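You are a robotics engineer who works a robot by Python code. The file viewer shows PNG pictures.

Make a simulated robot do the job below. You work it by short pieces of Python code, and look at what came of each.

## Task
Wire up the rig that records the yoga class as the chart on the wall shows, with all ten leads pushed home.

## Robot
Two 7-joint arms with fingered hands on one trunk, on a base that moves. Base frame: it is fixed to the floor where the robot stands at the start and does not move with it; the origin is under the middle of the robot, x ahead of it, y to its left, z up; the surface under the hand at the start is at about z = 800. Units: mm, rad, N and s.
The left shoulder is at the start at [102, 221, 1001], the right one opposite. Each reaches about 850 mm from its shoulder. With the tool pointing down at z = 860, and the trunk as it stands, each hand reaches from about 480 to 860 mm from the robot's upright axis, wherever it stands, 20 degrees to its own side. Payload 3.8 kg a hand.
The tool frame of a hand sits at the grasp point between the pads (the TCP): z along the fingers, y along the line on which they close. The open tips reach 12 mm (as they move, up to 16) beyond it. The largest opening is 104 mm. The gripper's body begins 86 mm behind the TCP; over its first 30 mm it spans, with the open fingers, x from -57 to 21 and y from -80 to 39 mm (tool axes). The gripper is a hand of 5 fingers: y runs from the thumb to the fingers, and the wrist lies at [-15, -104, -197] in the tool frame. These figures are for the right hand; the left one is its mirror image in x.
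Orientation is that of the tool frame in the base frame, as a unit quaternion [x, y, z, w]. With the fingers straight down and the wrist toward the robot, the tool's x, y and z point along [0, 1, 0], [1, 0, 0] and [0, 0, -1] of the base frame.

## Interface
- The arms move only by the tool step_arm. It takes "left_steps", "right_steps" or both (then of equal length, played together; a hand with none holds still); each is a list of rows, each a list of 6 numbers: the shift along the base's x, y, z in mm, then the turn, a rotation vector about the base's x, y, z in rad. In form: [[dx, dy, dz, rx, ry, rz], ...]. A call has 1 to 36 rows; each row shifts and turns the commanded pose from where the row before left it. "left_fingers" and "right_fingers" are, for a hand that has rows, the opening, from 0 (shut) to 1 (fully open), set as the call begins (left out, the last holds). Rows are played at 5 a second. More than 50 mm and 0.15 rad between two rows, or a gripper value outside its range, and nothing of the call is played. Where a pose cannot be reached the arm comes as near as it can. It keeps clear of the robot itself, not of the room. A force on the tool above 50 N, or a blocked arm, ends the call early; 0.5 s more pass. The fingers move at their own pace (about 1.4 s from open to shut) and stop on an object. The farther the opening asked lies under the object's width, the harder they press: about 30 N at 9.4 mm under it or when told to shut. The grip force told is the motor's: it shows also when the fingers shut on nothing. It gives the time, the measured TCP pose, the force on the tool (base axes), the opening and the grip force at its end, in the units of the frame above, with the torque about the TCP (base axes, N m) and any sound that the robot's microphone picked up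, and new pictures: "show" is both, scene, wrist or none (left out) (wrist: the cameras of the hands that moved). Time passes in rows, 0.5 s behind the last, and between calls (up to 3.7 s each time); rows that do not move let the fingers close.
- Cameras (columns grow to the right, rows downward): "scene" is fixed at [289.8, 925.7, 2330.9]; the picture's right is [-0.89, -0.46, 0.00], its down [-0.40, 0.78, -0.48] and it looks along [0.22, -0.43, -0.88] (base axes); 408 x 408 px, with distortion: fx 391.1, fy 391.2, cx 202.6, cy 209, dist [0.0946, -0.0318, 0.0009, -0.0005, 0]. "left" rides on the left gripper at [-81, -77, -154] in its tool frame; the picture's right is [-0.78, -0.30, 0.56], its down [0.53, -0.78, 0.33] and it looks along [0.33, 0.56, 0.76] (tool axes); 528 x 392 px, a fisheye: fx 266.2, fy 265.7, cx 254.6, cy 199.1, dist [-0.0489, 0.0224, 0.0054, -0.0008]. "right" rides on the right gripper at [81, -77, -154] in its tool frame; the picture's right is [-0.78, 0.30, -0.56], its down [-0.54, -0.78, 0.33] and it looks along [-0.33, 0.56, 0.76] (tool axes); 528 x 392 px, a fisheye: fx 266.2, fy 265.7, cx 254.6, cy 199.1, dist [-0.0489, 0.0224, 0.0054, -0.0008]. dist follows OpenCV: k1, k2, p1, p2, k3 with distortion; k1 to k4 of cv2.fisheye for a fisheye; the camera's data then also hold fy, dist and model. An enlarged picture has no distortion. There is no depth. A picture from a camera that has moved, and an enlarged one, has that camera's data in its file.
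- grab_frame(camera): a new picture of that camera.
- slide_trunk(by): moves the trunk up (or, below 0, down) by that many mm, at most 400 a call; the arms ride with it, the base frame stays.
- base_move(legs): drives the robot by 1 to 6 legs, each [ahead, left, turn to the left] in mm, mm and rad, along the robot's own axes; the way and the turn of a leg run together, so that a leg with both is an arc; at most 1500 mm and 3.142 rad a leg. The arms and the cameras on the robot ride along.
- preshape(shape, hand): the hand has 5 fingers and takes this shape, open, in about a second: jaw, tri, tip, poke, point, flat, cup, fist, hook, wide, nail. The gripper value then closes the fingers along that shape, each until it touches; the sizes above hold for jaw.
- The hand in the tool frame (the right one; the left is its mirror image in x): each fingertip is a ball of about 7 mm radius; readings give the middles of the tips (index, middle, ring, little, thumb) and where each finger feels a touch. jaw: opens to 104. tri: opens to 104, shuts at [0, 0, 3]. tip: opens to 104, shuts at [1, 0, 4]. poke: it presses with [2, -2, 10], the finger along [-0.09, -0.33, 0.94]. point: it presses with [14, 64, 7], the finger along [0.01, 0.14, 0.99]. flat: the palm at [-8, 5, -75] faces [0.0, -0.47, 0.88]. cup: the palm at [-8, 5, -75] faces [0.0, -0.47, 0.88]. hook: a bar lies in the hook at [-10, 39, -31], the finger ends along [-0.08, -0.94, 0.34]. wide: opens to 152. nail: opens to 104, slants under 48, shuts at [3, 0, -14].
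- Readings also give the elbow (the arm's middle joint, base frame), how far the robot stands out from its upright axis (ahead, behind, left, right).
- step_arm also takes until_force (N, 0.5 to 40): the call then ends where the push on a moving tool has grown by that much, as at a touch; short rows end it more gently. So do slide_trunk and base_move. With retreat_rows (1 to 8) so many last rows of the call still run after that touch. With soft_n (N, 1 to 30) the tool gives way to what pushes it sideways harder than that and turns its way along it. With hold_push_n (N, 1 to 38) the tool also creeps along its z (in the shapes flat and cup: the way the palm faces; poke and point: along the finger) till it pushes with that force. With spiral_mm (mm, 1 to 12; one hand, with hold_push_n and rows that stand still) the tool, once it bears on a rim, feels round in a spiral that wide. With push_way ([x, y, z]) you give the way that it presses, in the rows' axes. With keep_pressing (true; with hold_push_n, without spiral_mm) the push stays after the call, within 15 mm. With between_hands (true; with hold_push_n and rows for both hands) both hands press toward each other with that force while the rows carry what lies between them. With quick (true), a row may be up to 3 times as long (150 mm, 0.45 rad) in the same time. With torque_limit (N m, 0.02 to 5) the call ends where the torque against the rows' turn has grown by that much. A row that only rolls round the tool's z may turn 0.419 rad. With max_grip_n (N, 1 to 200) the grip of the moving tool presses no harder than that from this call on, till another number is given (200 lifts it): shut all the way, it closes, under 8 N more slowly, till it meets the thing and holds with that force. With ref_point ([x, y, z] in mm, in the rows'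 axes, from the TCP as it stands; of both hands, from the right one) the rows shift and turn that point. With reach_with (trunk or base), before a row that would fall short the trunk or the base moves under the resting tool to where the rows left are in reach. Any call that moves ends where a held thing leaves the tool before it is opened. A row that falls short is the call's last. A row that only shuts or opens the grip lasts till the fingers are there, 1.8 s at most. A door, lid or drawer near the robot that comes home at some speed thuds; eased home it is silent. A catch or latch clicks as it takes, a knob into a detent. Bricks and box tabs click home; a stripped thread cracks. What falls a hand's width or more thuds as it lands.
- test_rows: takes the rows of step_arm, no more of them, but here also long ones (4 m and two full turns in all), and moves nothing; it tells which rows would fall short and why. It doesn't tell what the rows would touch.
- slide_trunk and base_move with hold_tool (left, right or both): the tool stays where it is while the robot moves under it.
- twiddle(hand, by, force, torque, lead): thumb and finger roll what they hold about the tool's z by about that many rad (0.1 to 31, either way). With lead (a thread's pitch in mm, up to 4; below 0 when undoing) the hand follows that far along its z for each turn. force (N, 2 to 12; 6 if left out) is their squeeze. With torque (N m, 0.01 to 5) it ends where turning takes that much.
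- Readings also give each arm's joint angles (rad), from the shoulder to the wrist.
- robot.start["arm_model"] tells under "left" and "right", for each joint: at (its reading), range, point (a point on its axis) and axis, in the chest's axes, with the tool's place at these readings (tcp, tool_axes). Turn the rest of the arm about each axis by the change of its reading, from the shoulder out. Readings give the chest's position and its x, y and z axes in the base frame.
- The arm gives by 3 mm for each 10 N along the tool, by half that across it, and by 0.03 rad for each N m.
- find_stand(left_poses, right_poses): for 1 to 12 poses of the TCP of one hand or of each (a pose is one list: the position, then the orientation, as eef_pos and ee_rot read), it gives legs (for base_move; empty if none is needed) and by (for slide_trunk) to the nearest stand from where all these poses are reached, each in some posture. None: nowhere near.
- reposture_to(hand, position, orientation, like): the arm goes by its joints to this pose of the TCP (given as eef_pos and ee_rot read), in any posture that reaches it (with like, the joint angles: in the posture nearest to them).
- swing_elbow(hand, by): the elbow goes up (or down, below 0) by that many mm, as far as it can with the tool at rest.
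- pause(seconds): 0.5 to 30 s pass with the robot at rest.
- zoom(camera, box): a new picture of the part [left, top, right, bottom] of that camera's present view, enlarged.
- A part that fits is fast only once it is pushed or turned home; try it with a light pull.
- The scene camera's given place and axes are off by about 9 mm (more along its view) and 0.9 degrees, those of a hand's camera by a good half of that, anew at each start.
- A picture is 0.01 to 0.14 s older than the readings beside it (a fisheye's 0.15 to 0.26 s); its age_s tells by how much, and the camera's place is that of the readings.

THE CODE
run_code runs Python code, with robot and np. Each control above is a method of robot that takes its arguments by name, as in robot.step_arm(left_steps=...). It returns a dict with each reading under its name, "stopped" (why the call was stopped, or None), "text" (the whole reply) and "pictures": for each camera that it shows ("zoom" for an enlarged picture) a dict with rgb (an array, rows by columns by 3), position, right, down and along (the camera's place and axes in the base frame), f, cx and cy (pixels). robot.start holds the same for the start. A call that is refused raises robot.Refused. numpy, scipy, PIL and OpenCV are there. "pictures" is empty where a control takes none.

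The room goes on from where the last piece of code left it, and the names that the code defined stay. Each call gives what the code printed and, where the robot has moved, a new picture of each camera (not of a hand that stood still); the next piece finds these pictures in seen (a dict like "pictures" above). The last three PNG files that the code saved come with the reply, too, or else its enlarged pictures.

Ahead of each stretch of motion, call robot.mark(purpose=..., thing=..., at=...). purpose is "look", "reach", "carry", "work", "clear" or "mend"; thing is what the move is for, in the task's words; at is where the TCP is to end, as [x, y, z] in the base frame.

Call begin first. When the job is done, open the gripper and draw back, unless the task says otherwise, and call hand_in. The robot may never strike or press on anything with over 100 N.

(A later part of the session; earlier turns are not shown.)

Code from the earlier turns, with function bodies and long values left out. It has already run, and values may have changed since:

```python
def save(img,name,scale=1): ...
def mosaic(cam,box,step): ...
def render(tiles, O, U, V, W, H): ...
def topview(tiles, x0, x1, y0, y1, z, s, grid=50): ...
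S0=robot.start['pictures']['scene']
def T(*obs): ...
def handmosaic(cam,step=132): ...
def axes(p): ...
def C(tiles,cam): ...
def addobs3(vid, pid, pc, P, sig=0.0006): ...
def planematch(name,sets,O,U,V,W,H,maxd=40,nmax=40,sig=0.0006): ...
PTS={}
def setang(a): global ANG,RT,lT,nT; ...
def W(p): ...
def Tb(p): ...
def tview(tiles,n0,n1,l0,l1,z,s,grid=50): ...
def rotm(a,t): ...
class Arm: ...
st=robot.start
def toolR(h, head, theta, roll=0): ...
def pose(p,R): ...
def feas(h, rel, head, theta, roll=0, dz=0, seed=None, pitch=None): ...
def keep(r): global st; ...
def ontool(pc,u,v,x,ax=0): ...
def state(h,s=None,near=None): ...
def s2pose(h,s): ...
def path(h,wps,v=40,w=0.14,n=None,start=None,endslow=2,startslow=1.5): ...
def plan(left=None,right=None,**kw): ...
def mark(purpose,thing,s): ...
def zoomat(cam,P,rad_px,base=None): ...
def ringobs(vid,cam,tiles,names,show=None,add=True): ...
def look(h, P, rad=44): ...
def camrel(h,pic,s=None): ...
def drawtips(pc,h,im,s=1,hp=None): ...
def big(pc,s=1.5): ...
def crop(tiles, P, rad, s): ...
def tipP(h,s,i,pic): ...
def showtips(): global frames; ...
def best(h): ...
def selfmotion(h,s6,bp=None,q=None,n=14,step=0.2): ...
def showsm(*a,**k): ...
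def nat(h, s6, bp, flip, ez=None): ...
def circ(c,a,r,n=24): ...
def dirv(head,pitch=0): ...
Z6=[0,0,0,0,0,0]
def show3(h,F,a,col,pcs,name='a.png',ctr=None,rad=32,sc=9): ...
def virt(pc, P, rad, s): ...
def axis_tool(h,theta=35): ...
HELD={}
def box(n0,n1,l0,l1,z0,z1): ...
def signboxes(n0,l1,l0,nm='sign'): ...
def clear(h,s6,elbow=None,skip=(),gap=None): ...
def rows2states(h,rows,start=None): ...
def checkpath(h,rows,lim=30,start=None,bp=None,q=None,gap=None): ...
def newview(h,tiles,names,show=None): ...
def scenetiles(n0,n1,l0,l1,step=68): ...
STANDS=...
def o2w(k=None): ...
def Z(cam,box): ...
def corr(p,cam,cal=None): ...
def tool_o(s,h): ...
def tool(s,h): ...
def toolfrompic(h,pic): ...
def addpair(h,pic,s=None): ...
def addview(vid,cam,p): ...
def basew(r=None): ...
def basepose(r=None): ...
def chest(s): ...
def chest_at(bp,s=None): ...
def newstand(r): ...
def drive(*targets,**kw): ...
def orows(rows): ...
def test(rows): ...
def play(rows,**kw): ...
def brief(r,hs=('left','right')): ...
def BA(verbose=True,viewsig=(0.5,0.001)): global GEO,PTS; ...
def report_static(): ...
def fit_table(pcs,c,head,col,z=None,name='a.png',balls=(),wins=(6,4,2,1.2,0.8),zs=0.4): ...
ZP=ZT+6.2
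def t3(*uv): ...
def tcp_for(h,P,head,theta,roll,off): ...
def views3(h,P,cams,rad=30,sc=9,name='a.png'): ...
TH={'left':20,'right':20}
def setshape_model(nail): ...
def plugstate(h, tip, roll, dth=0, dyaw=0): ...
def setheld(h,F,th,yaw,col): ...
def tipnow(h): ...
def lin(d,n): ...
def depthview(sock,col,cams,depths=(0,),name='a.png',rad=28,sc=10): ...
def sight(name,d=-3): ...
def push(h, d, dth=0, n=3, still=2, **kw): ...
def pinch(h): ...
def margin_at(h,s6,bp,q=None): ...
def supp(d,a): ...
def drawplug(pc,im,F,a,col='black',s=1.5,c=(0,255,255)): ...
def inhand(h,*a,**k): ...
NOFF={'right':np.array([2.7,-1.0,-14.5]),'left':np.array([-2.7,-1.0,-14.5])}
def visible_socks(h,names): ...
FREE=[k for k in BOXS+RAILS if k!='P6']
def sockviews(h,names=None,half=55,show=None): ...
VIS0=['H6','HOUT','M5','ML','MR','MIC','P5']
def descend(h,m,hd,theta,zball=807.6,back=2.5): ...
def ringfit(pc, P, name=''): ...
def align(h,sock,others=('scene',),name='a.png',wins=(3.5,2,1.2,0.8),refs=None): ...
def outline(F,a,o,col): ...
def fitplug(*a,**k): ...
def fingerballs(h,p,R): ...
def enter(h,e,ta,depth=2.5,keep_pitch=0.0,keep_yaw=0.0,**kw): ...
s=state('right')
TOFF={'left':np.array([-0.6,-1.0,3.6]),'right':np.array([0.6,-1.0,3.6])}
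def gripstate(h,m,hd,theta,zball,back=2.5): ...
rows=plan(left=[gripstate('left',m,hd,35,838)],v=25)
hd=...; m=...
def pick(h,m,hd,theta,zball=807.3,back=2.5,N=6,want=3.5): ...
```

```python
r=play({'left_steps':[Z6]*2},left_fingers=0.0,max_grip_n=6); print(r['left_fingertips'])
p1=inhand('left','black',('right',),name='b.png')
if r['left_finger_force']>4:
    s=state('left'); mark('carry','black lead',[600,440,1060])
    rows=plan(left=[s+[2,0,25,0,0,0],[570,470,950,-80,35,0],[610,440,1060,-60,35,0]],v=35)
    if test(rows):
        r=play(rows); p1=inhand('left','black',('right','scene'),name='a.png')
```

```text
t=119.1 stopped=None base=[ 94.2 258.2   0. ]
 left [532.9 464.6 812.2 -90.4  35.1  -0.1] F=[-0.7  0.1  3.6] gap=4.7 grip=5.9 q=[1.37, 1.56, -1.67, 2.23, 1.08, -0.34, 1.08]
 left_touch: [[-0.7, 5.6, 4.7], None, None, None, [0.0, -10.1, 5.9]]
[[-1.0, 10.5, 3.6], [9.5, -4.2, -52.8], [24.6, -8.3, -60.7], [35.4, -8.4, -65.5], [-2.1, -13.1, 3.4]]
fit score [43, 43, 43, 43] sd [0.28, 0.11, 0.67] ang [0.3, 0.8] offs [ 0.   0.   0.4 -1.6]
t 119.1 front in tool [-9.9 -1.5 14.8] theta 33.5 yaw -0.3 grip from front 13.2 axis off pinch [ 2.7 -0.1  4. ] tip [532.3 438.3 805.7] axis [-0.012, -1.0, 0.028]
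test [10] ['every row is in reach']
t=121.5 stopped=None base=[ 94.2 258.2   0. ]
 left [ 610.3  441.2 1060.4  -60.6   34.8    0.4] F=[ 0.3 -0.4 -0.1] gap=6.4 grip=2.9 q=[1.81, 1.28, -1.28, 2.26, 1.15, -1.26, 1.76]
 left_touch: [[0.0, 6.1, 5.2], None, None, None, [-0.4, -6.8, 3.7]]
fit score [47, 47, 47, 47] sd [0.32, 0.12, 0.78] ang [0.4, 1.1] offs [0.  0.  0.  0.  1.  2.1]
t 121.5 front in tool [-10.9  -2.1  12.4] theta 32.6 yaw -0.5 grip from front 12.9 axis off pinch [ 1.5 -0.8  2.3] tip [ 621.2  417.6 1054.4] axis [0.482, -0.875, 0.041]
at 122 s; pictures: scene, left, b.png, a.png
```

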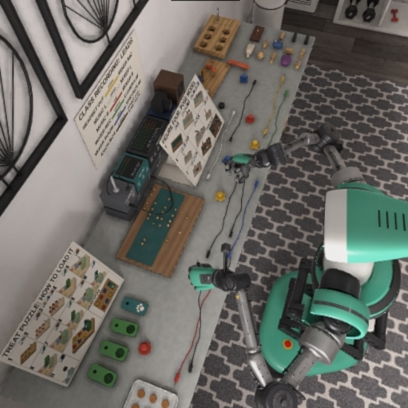

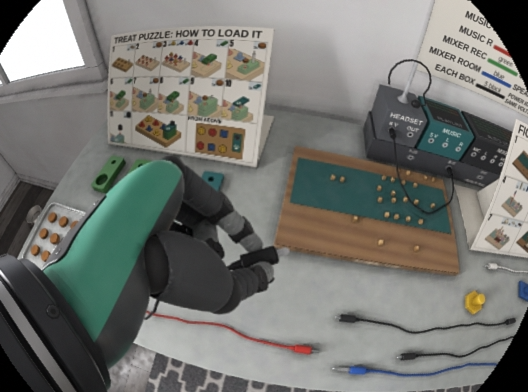

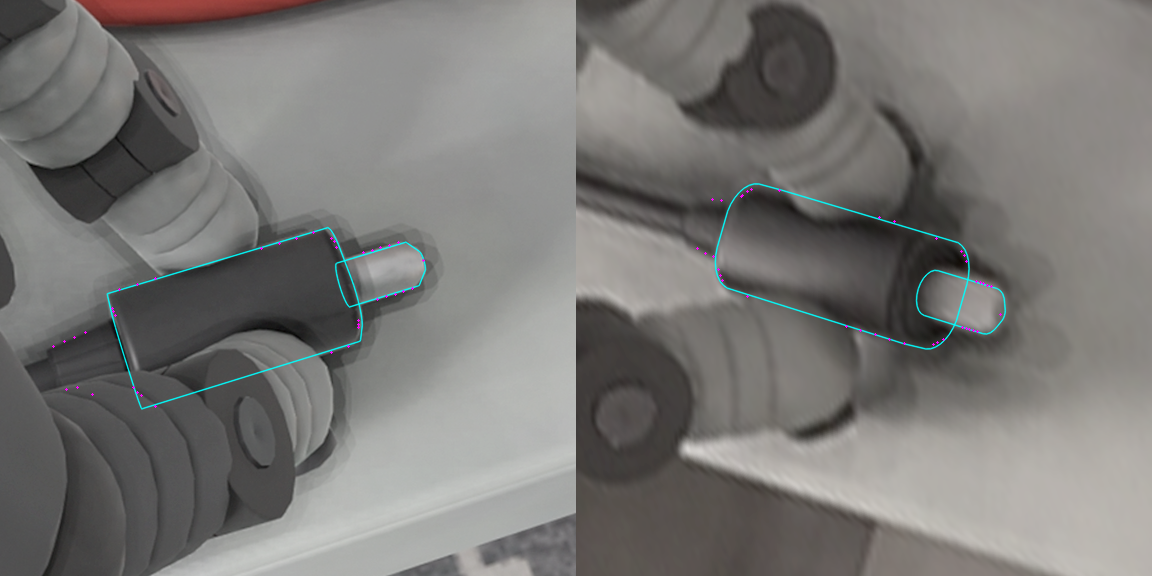

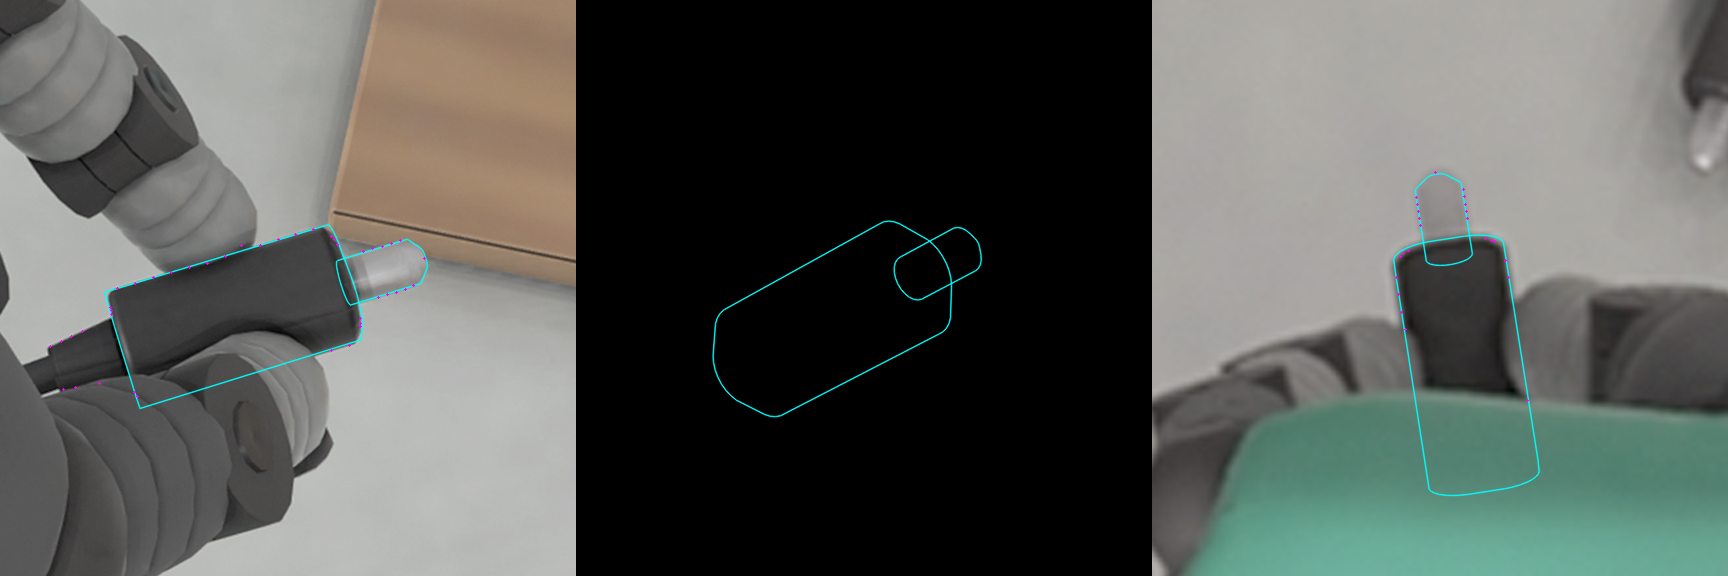

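```python
S=Tb(PTS['P5']); s=plugstate('left',S+[-11,0,0],3); print(s,margin_at('left',plugstate('left',S+[20,0,0],3),(290,0)),{k:v for k,v in clear('left',s).items() if v[0]<25})
mark('carry','black lead',s)
r=drive((290,0))
if r['left_finger_gap']>3:
    setshape_model(False)
    rows=plan(left=[[900,160,930,-10,33,2],s+[-20,0,12,0,0,0],s],v=35); checkpath('left',rows['left_steps'])
    if test(rows):
        r=play(rows); e,ta=align('left','P5',('scene','right'))
```

```text
[973.9 150.  839.5   0.5  32.5   3. ] (0.39, [1.5, 0.24, -1.44, 1.03, 0.54, -1.62, 2.58], [635.0, 263.0, 1035.0]) {'board': (23.5, 'rPIP'), 'pegsR': (19.8, 'tip'), 'pegs': (14.5, 'rPIP'), 'sign': (16.5, 'wrist')}
t=124.8 stopped=None base=[290.1   6.    0.2]
 left [ 808.   187.1 1059.5  -59.7   34.9    0.4] F=[ 0.7 -0.5  0.4] gap=6.4 grip=3.7 q=[1.81, 1.27, -1.28, 2.26, 1.15, -1.27, 1.77]
 right [ 804.2 -169.5 1102.5   59.9   24.8    0.1] F=[-1.3 -0.8  1.3] gap=19.5 grip=0.1 q=[1.72, 1.04, -0.99, 2.13, 1.17, -1.66, 1.63]
 left_touch: [[0.2, 5.2, 5.4], None, None, None, [-1.2, -6.7, 4.1]]
left rows 12 joint margin 0.14 {'table': (28.7, 'tip', 12), 'rig': (25.9, 'ttip', 12), 'board': (11.7, 'tip', 12), 'pegsR': (2.7, 'tip', 12), 'pegs': (14.5, 'rPIP', 12), 'sign': (16.5, 'wrist', 12)}
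test [12] ['every row is in reach']
t=128.4 stopped=None base=[290.    6.3   0.2]
 left [973.8 153.  843.1   0.3  32.5   2.9] F=[-0.2  0.  -0.1] gap=5.8 grip=3.0 q=[1.55, 0.33, -1.56, 1.22, 0.64, -1.67, 2.69]
 left_touch: [[-0.1, 5.0, 3.9], None, None, None, [-0.8, -7.8, 5.1]]
fit score [45, 45, 45, 44] sd [0.11, 0.13, 0.29] ang [0.2, 0.6] offs [ 0.  -0.   0.1  0.1  0.  -0. ]
rings [('left', 0.93, [0.6, -1.6, -0.3]), ('scene', 0.93, [-0.4, -0.5, 0.1]), ('right', 0.9, [0.7, -1.7, -0.6])]
tip - socket [-9.   4.8  1.2] yaw -1.0 pitch 2.2 | theta in hand 30.3 grip from front 13.4 off pinch [2.5 0.6 4.3] | by readings [-10.4   3.1   1.3]
at 129 s; pictures: scene, right, left, a.png
```

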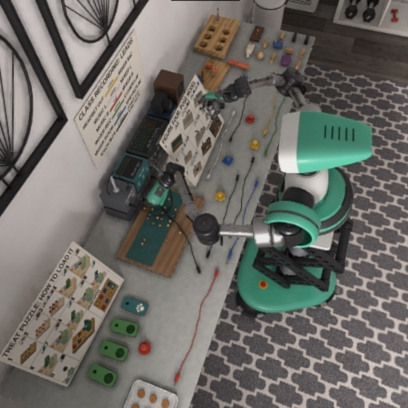

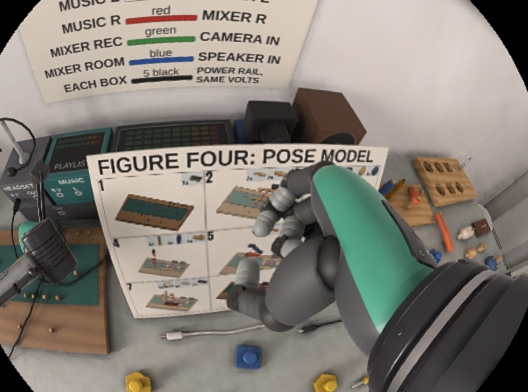

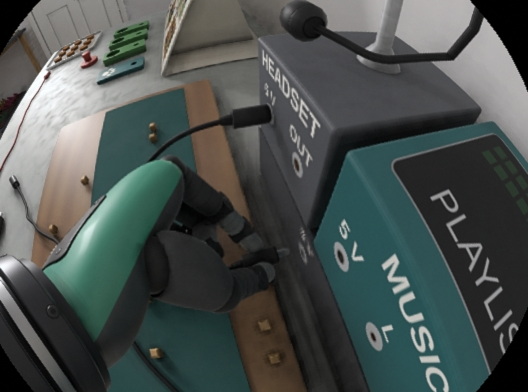

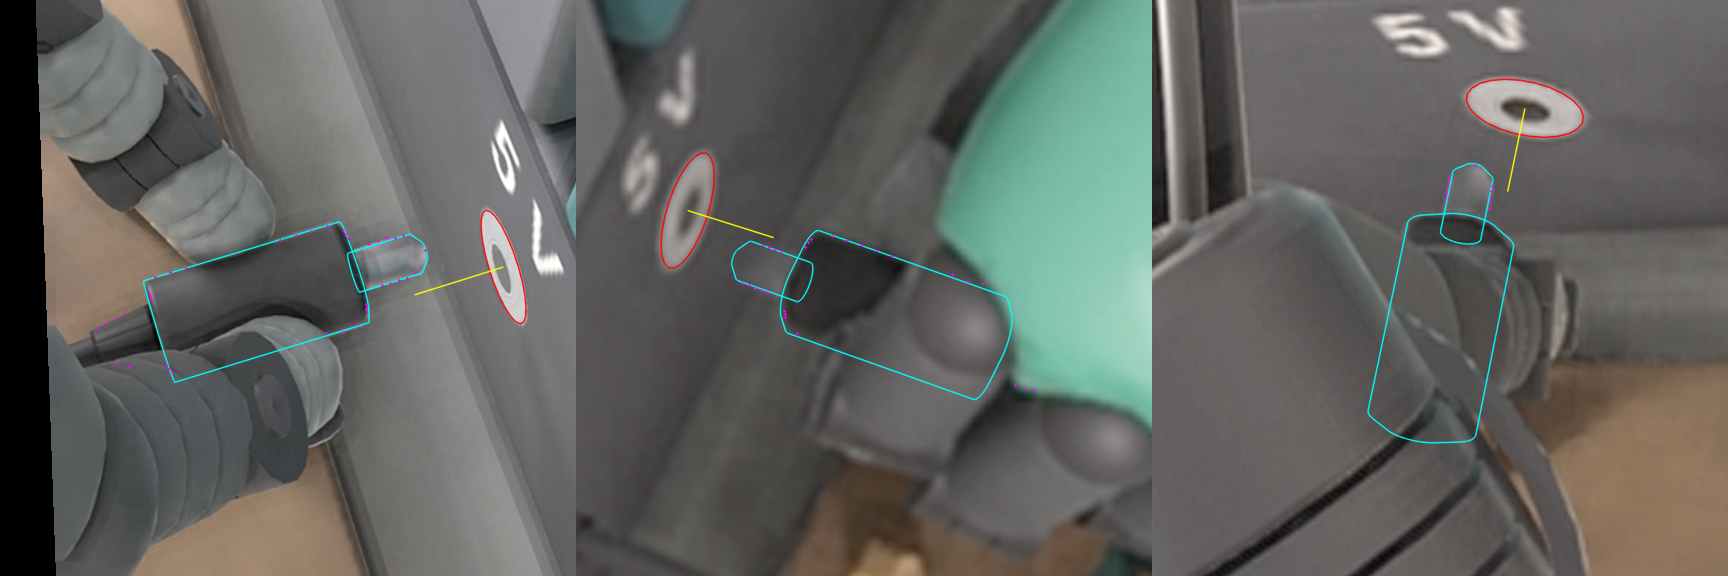

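```python
RING={}
_rf=ringfit
def ringfit(pc,P,name=''):
    d,mx=_rf(pc,P); key=(pc['cam'],tuple(np.round(P)))
    if mx>0.72: RING[key]=(d,len(STANDS)); return d,mx
    if key in RING and RING[key][1]==len(STANDS): return RING[key][0],0.61
    return d,mx
for c,d in(('left',[0.6,-1.6,-0.3]),('scene',[-0.4,-0.5,0.1]),('right',[0.7,-1.7,-0.6])): RING[(c,tuple(np.round(PTS['P5'])))]=(W(d),len(STANDS))
mark('work','black lead',plugstate('left',S+[9.5,0,0],3))
r=enter('left',e,ta,depth=3.5,keep_pitch=1.0); e,ta=align('left','P5',('scene','right'))
```

```text
t=130.6 stopped=None base=[290.    6.3   0.2]
 left [985.3 147.1 843.2   1.3  31.3   2.8] F=[-2.2  0.3  0.5] gap=6.2 grip=5.1 q=[1.55, 0.25, -1.54, 1.1, 0.64, -1.66, 2.66]
 left_touch: [[-0.4, 5.8, 5.2], None, None, None, [-0.4, -7.1, 3.4]]
fit score [39, 39, 39, 39] sd [0.11, 0.13, 0.31] ang [0.2, 0.5] offs [-0.   0.  -0.2  0.   0.  -0. ]
rings [('left', 0.61, [0.6, -1.6, -0.3]), ('scene', 0.82, [-0.4, -0.2, -0.1]), ('right', 0.61, [0.7, -1.7, -0.6])]
tip - socket [ 0.4 -0.7 -0.4] yaw 1.4 pitch -1.2 | theta in hand 32.6 grip from front 13.6 off pinch [2.8 0.1 4.4] | by readings [ 0.7 -1.2  0.1]
at 131 s; pictures: scene, left, a.png
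```

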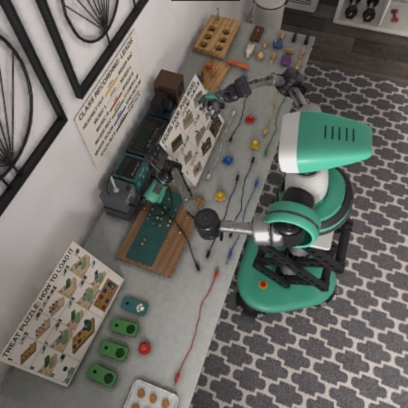

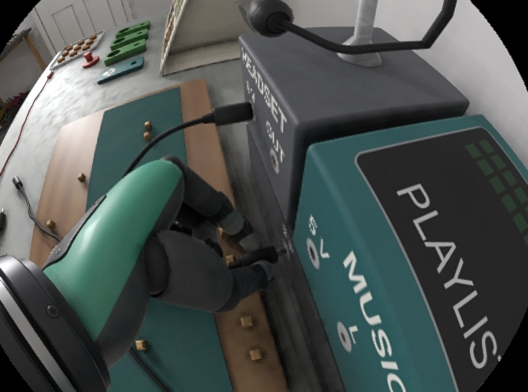

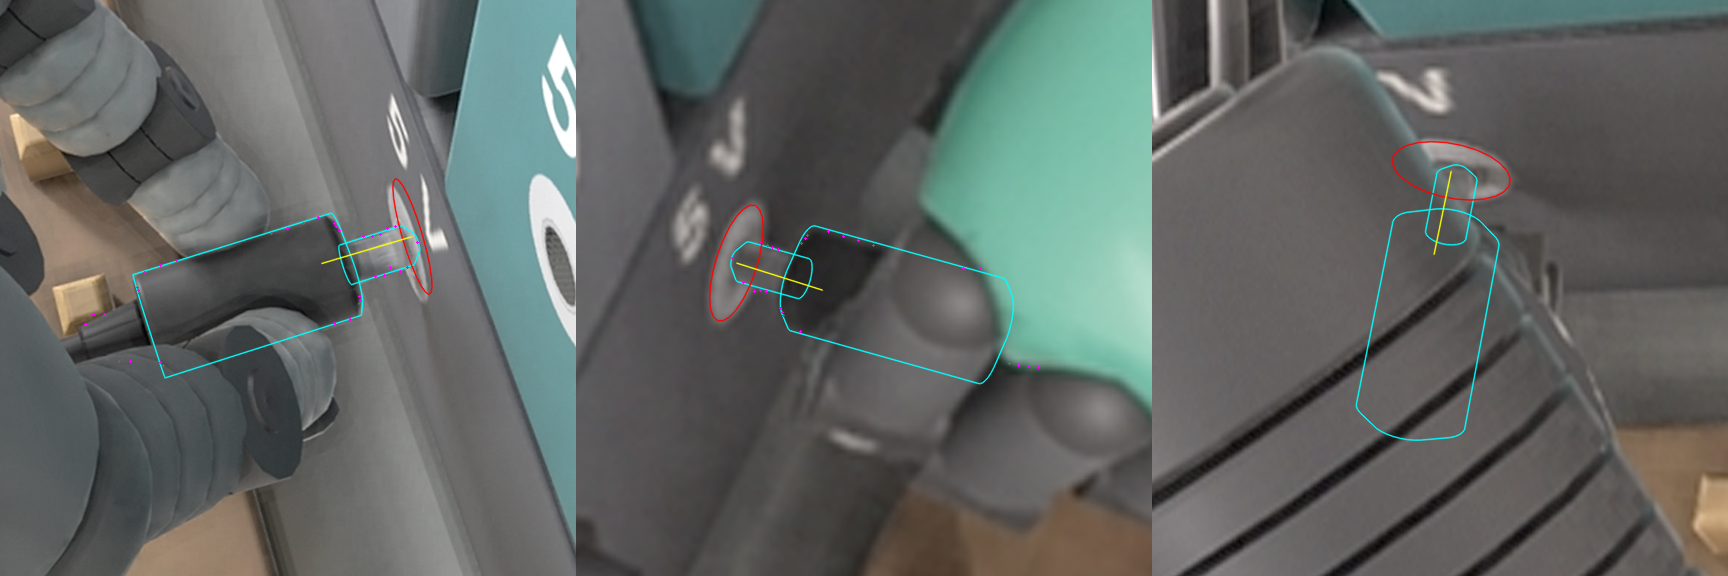

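```python
print(st['left_fingertips'][0],st['left_fingertips'][4])
r=play({'left_steps':lin([10,0.2,0],4)+[Z6]*2},left_fingers=0.0,max_grip_n=18); print(r['left_fingertips'],'pinch-S',pinch('left')-S)
depthview('P5','black',['left','scene'],(9.5,),rad=30,sc=10)
```

```text
[-1.0, 10.5, 3.6] [-1.1, -11.9, 3.3]
t=132.5 stopped=None base=[289.9   6.3   0.2]
 left [992.7 147.5 843.9   1.6  31.    3. ] F=[-11.    1.9   2. ] gap=4.8 grip=17.8 q=[1.55, 0.22, -1.54, 1.03, 0.65, -1.64, 2.63]
 left_touch: [[0.0, 6.3, 4.7], None, None, None, [0.3, -6.4, 4.3]]
[[-1.0, 10.5, 3.6], [8.2, -2.3, -58.7], [24.0, -3.9, -65.4], [37.1, -5.9, -69.6], [1.1, -10.4, 3.2]] pinch-S [-15.9  -0.3   5.9]
at 133 s; pictures: scene, left, a.png
```

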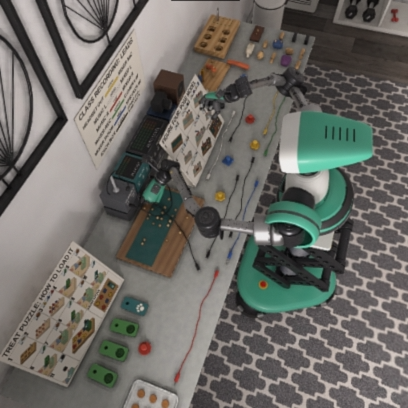

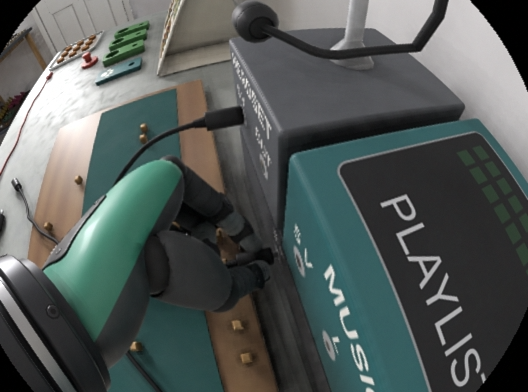

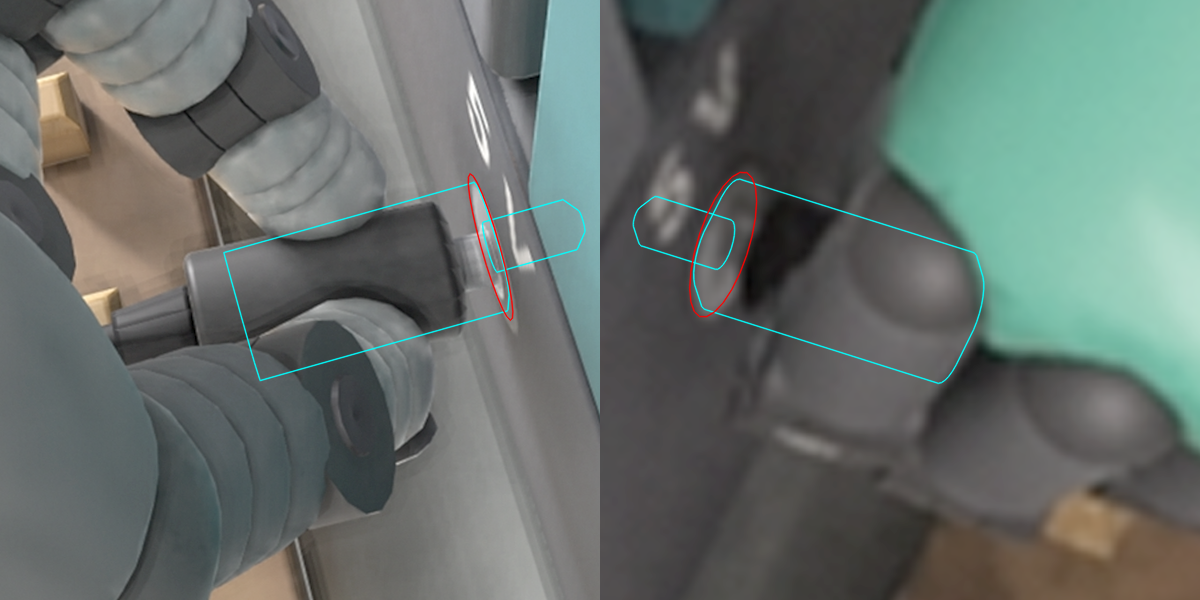

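```python
r=play({'left_steps':lin([9,0.6,0.3],4)+[Z6]*2},left_fingers=0.0,max_grip_n=24); print(r['left_fingertips'],'pinch-S',pinch('left')-S)
depthview('P5','black',['left','scene'],(9.5,),rad=30,sc=10)
```

```text
t=133.8 stopped=None base=[289.9   6.2   0.2]
 left [1001.3  147.4  849.     1.6   31.2    3. ] F=[-12.4   0.7   9. ] gap=2.7 grip=24.4 q=[1.56, 0.2, -1.53, 0.98, 0.65, -1.61, 2.6]
 left_touch: [[0.4, 4.4, 5.7], None, None, None, None]
 heard: snap
[[-2.3, 5.0, 2.7], [8.2, -2.3, -58.7], [24.0, -3.9, -65.4], [37.1, -5.9, -69.6], [-1.7, -5.3, 0.9]] pinch-S [-6.4 -0.5 13.5]
at 134 s; pictures: scene, left, a.png
```

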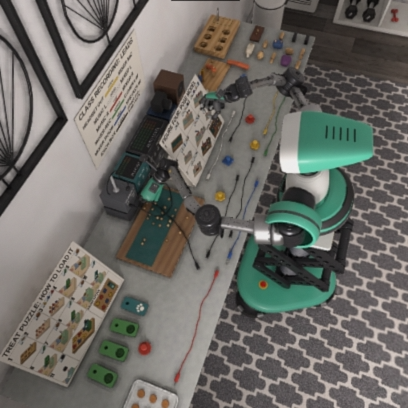

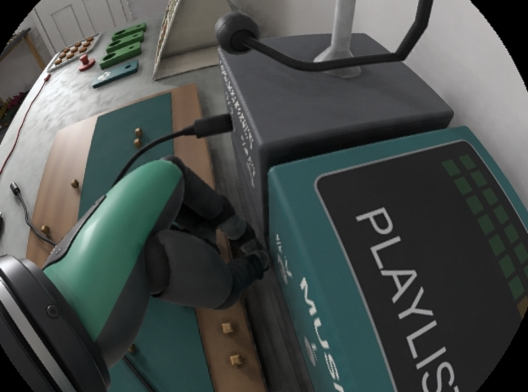

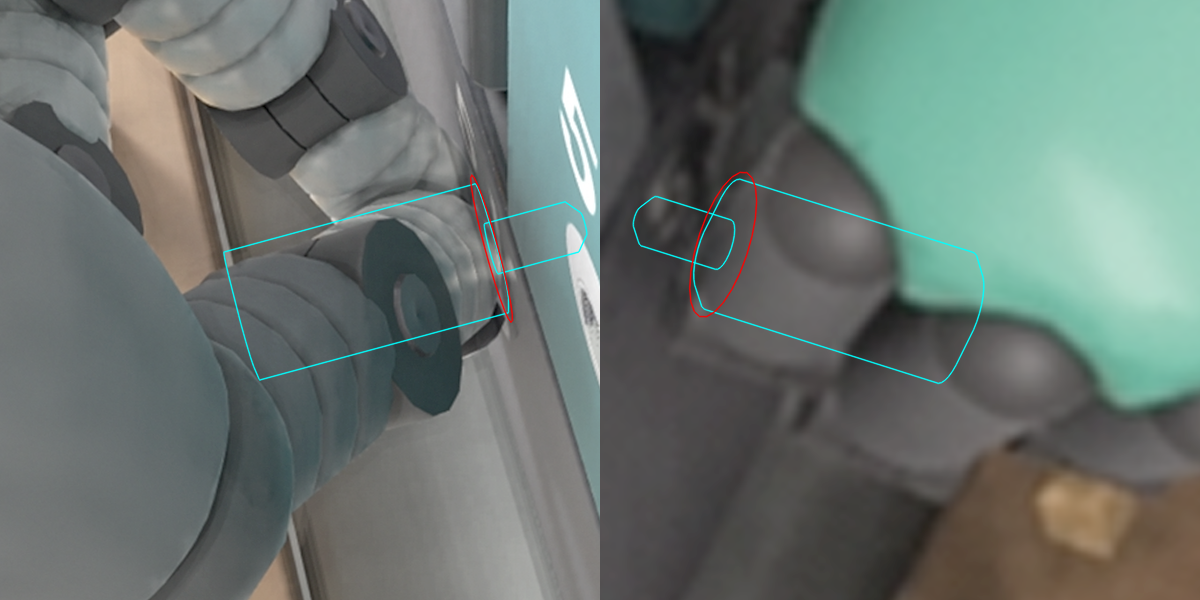

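```python
s=state('left'); mark('clear','black lead',[900,170,960])
rows=plan(left=[s+[-14,0,10,0,0,0],s+[-40,0,45,0,0,0]],v=25)
r=play(rows,left_fingers=0.22)
FREE.remove('P5'); VIS0.remove('P5')
depthview('P5','black',['left','right'],(9.5,),rad=30,sc=10)
save(tview(scenetiles(560,1000,0,560,90),520,1010,-40,600,ZP,1.5),'b.png')
```

```text
t=135.4 stopped=None base=[290.    6.3   0.2]
 left [964.3 146.1 888.7   1.6  31.3   3.1] F=[-0.4  0.9  0.3] gap=24.5 grip=0.1 q=[1.61, 0.33, -1.51, 1.27, 0.69, -1.78, 2.67]
at 135 s; pictures: scene, left, a.png, b.png
```

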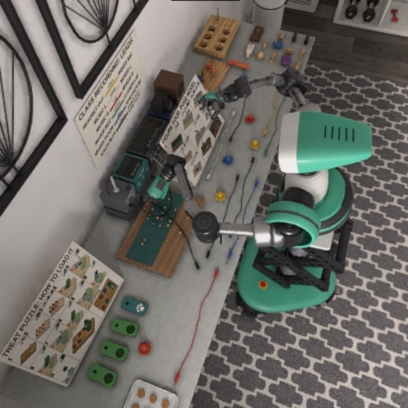

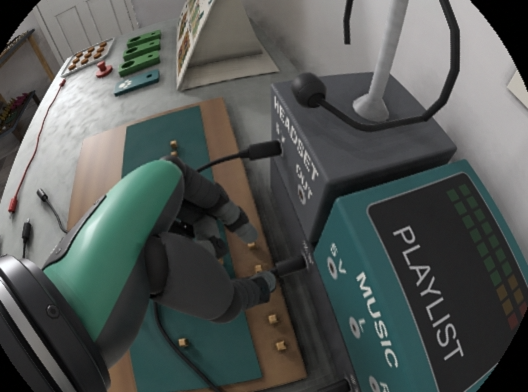

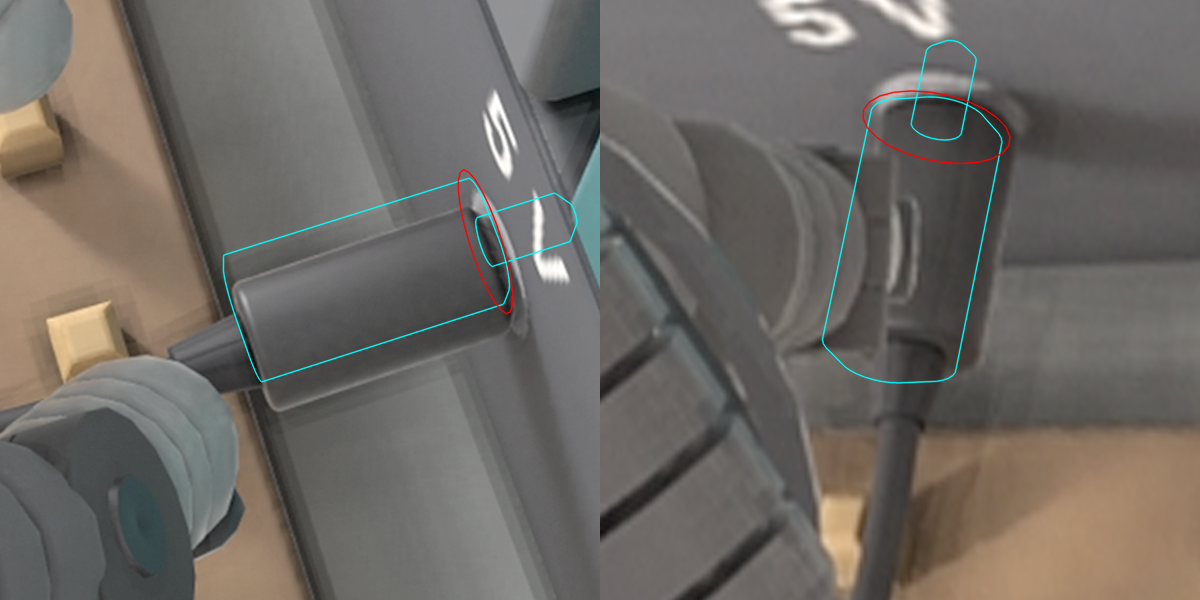

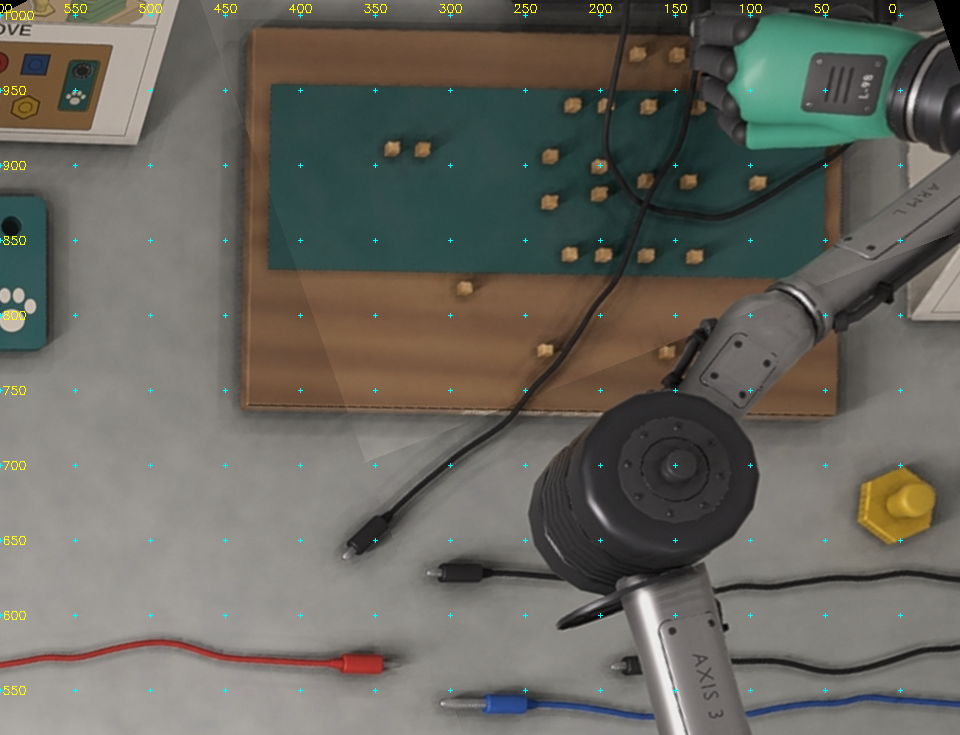

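```python
zS=corr(zoomat('scene',W([655,353,ZP]),34,S0),'scene'); m,hd=fit_table([zS],(655,353),137,'black',name=None)
setshape_model(True)
for bp in((280,380),(280,330),(270,420)):
    print(bp,margin_at('right',gripstate('right',m,hd,24,807),bp),margin_at('right',gripstate('right',m,hd,24,880),bp),margin_at('right',[1010,122,890,0,22,35],bp))
rows=plan(left=[[900,170,970,-20,33,0],[780,230,1040,-80,35,0]],v=38)
if test(rows):
    play(rows); mark('reach','black lead',gripstate('right',m,hd,24,807)); r=drive((278,370))
    rows=plan(right=[[720,290,960,110,24,0],gripstate('right',m,hd,24,838)],v=38); checkpath('right',rows['right_steps'],gap=22)
    if test(rows):
        play(rows); p,R=tool(st,'right'); zA=look('right',W(m),44); addpair('right',zA)
        m,hd=fit_table([corr(zA,'right')],m,hd,'black',balls=fingerballs('right',p,R))
```

```text
fit score [34] sd [0.13, 0.16, 0.46] ang [0.3, 1.0] offs [0. 0.]
plug centre [653.4 354.9 806.3] heading 133.5 pitch 0.6
(280, 380) (0.31, [1.81, 0.95, -2.08, 2.21, 1.22, -0.43, 0.75], [536.0, -66.0, 1100.0]) (0.22, [2.21, 0.92, -2.26, 2.29, 1.53, -0.4, 0.69], [527.0, -63.0, 1172.0]) (0.77, [1.85, 0.57, -1.79, 0.94, 1.56, -1.22, 2.19], [605.0, 22.0, 1122.0])
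(280, 330) (0.35, [1.66, 0.81, -1.91, 2.16, 1.07, -0.53, 0.92], [564.0, -86.0, 1072.0]) (0.27, [2.21, 0.71, -2.23, 2.24, 1.33, -0.36, 1.03], [565.0, -66.0, 1190.0]) (0.72, [1.85, 0.5, -1.79, 0.96, 1.53, -1.23, 2.28], [614.0, -8.0, 1122.0])
(270, 420) (0.32, [1.82, 1.07, -2.09, 2.19, 1.46, -0.43, 0.43], [497.0, -48.0, 1100.0]) (0.24, [2.21, 1.07, -2.27, 2.28, 1.72, -0.47, 0.38], [486.0, -49.0, 1156.0]) (0.76, [1.84, 0.56, -1.81, 0.8, 1.62, -1.2, 2.04], [596.0, 65.0, 1119.0])
test [13] ['every row is in reach']
t=138.6 stopped=None base=[290.    6.3   0.2]
 left [ 781.3  231.3 1040.2  -79.7   35.1   -0.4] F=[0.2 0.1 0. ] gap=24.5 grip=0.1 q=[1.72, 1.54, -1.27, 2.21, 1.52, -0.94, 1.12]
t=141.6 stopped=None base=[275.8 368.8   0.8]
 left [ 767.2  597.9 1039.2  -79.8   35.    -0.4] F=[-0.3  0.  -0.6] gap=24.5 grip=0.1 q=[1.72, 1.53, -1.27, 2.21, 1.53, -0.94, 1.11]
 right [ 792.3  197.4 1108.1   60.4   24.7    0. ] F=[0.1 0.2 1.1] gap=19.5 grip=0.0 q=[1.72, 1.03, -0.98, 2.13, 1.18, -1.67, 1.63]
right rows 13 joint margin 0.23 {'board': (29.7, 'lPIP', 13)}
test [13] ['every row is in reach']
t=144.6 stopped=None base=[275.8 368.6   0.8]
 right [652.6 354.3 826.5 133.4  23.9  -0.1] F=[ 0.5 -0.3 -0.3] gap=19.5 grip=0.1 q=[1.14, 0.99, -1.29, 2.24, 1.2, -0.82, 0.57]
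fit score [33] sd [0.15, 0.15, 0.45] ang [0.4, 0.8] offs [ 0. -0.]
plug centre [653.8 353.  806.5] heading 134.2 pitch -0.6
at 145 s; pictures: scene, right, left, a.png
```

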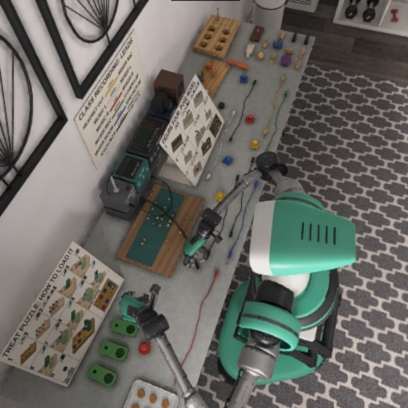

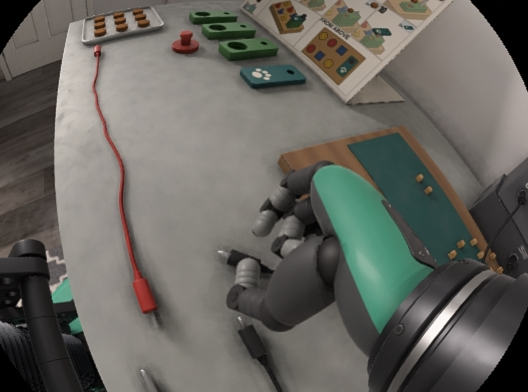

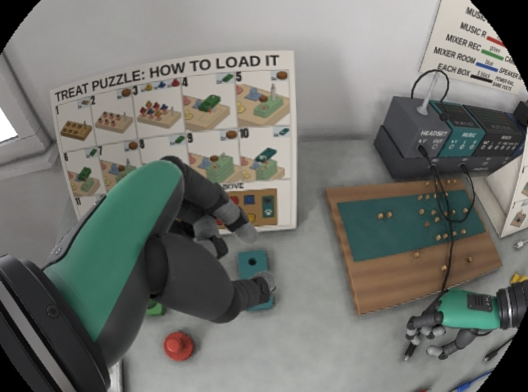

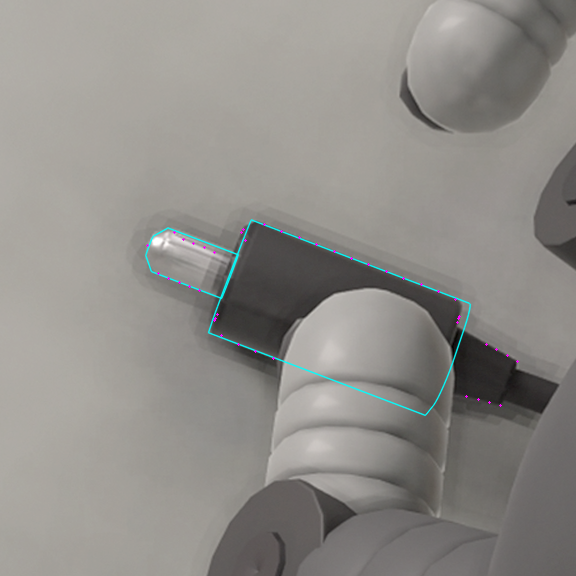

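```python
def pick(h,m,hd,theta,zball=807.3,back=2.5,N=6):
    r=descend(h,m,hd,theta,zball,back); fz=r[h+'_mean force'][2]
    for k in range(2):
        if fz<1.8: r=play({h+'_steps':lin([0,0,-1.8 if fz<0.7 else -1.0],1)+[Z6]*2}); fz=r[h+'_mean force'][2]
    if fz>9: print('too hard, not closing'); return False
    r=play({h+'_steps':[Z6]*3},**{h+'_fingers':0.0},max_grip_n=N)
    if r[h+'_finger_force']<3: r=play({h+'_steps':[Z6]*2})
    print('tips',r[h+'_fingertips'][0],r[h+'_fingertips'][4],'pinch',pinch(h)); TH[h]=theta
    p,R=tool(st,h); ft=np.array(r[h+'_fingertips']); mid=(ft[0]+ft[4])/2; a=axis_tool(h,theta); HELD[h]=dict(F=mid+[0,0,2]+(13+back)*a,a=a,col=COL[0])
    return r[h+'_finger_gap']>3.5 and r[h+'_finger_force']>2.5
COL=['black']
if pick('right',m,hd,24,back=0.8):
    S=Tb(PTS['M5']); s0=state('right'); s=plugstate('right',S+[-13,0,0],35)
    rows=plan(right=[s0+[2,-2,25,0,0,0],[720,310,920,105,24,0],[830,190,960,35,24,15],s+[-35,0,12,0,0,0],s],v=36); checkpath('right',rows['right_steps'])
    if test(rows):
        mark('carry','black lead',s); r=play(rows)
        if r['stopped'] is None: e,ta=align('right','M5',('scene','left'),wins=(5,3.5,2,1.2))
```

```text
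t=146.0 stopped=None base=[275.8 368.6   0.8]
 right [654.4 357.  795.5 134.2  24.    0.1] F=[ 0.4 -0.1  0.4] gap=19.5 grip=0.1 q=[1.08, 0.96, -1.32, 2.18, 1.17, -0.78, 0.52]
pinch [656.8 354.7 810. ] want [653.8 353.  806.5]
t=146.9 stopped=None base=[275.8 368.6   0.8]
 right [653.5 356.7 793.2 134.2  24.    0.1] F=[-0.3  0.   2.6] gap=20.5 grip=0.1 q=[1.08, 0.96, -1.32, 2.17, 1.16, -0.77, 0.52]
 right_touch: [[-2.6, 20.5, -7.8], None, None, None, [-2.1, -19.8, -7.4]]
t=148.0 stopped=None base=[275.8 368.6   0.8]
 right [653.1 356.3 792.7 134.2  24.    0.1] F=[ 0.3 -0.   3. ] gap=10.1 grip=2.6 q=[1.08, 0.96, -1.32, 2.18, 1.16, -0.77, 0.52]
 right_touch: [[1.7, 7.9, -11.9], None, None, None, [3.0, -7.2, -16.5]]
t=148.9 stopped=None base=[275.8 368.6   0.8]
 right [653.7 356.3 793.9 134.2  24.    0.1] F=[0.5 0.3 2.5] gap=8.8 grip=5.9 q=[1.08, 0.97, -1.32, 2.18, 1.16, -0.77, 0.52]
 right_touch: [[2.0, 7.9, -11.8], None, None, None, [2.3, -8.0, -14.5]]
tips [4.5, 10.3, -13.5] [3.4, -13.4, -16.4] pinch [654.3 353.5 809.2]
right rows 23 joint margin 0.19 {'table': (12.8, 'tip', 1), 'rig': (28.0, 'iDIP', 23), 'board': (17.7, 'lPIP', 1)}
test [23] ['every row is in reach']
t=154.0 stopped=None base=[275.8 368.6   0.8]
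 right [974.3 124.2 888.    0.3  24.3  35. ] F=[-0.2 -0.7 -0.1] gap=8.2 grip=3.2 q=[1.38, 0.66, -1.0, 1.25, 0.96, -1.5, 2.27]
 right_touch: [[2.6, 4.7, -13.9], None, None, None, [2.7, -8.5, -15.7]]
fit score [54, 54, 54, 54] sd [0.11, 0.11, 0.25] ang [0.2, 0.5] offs [-0.  -0.  -0.2  0.   0.1  0.2]
rings [('right', 0.82, [0.6, -1.6, -0.2]), ('scene', 0.94, [-0.7, -0.4, -0.1]), ('left', 0.96, [-1.2, -1.8, 1.6])]
tip - socket [-17.6   0.2  -2.2] yaw 0.4 pitch 1.8 | theta in hand 23.0 grip from front 12.3 off pinch [-1.   0.9  2.5] | by readings [-17.1  -1.5  -2. ]
at 154 s; pictures: scene, right, a.png
```

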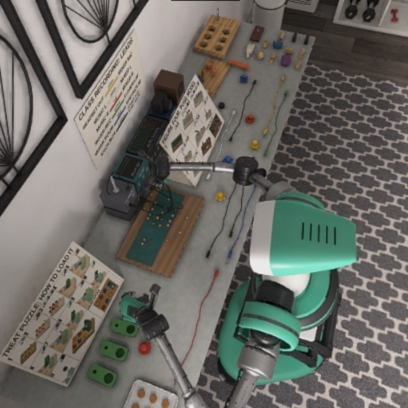

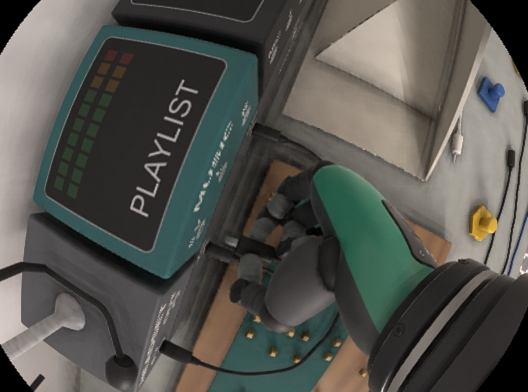

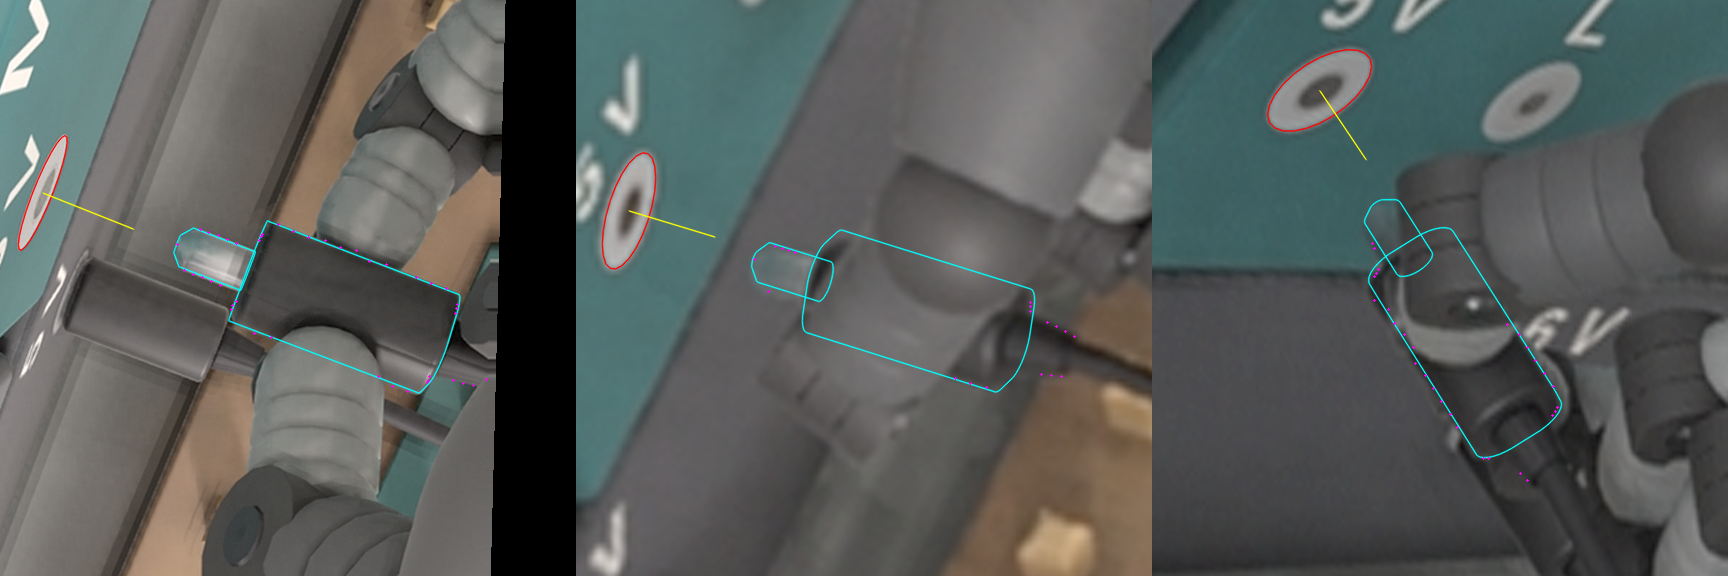

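```python
mark('work','black lead',plugstate('right',S+[9.5,0,0],35))
r=enter('right',e,ta,depth=2.5,keep_pitch=1.0,right_fingers=0.0,max_grip_n=7); e,ta=align('right','M5',('scene','left'))
```

```text
t=155.9 stopped=None base=[275.8 368.6   0.8]
 right [994.9 125.1 890.4  -0.6  23.8  34.9] F=[-3.5 -0.6 -0.3] gap=7.7 grip=7.0 q=[1.43, 0.58, -1.01, 1.1, 0.94, -1.49, 2.22]
 right_touch: [[4.1, 4.9, -14.2], None, None, None, [2.1, -8.1, -15.2]]
fit score [55, 55, 55, 54] sd [0.11, 0.11, 0.23] ang [0.3, 0.4] offs [ 0.  -0.  -0.1  0.2  0.1  0. ]
rings [('right', 0.61, [0.6, -1.6, -0.2]), ('scene', 0.81, [-0.5, 0.1, -0.3]), ('left', 0.61, [-1.2, -1.8, 1.6])]
tip - socket [2.  0.8 0.9] yaw -0.3 pitch -1.7 | theta in hand 25.4 grip from front 12.2 off pinch [-0.9  0.2  1.9] | by readings [ 2.5 -0.7 -0.4]
at 156 s; pictures: scene, right, a.png
```

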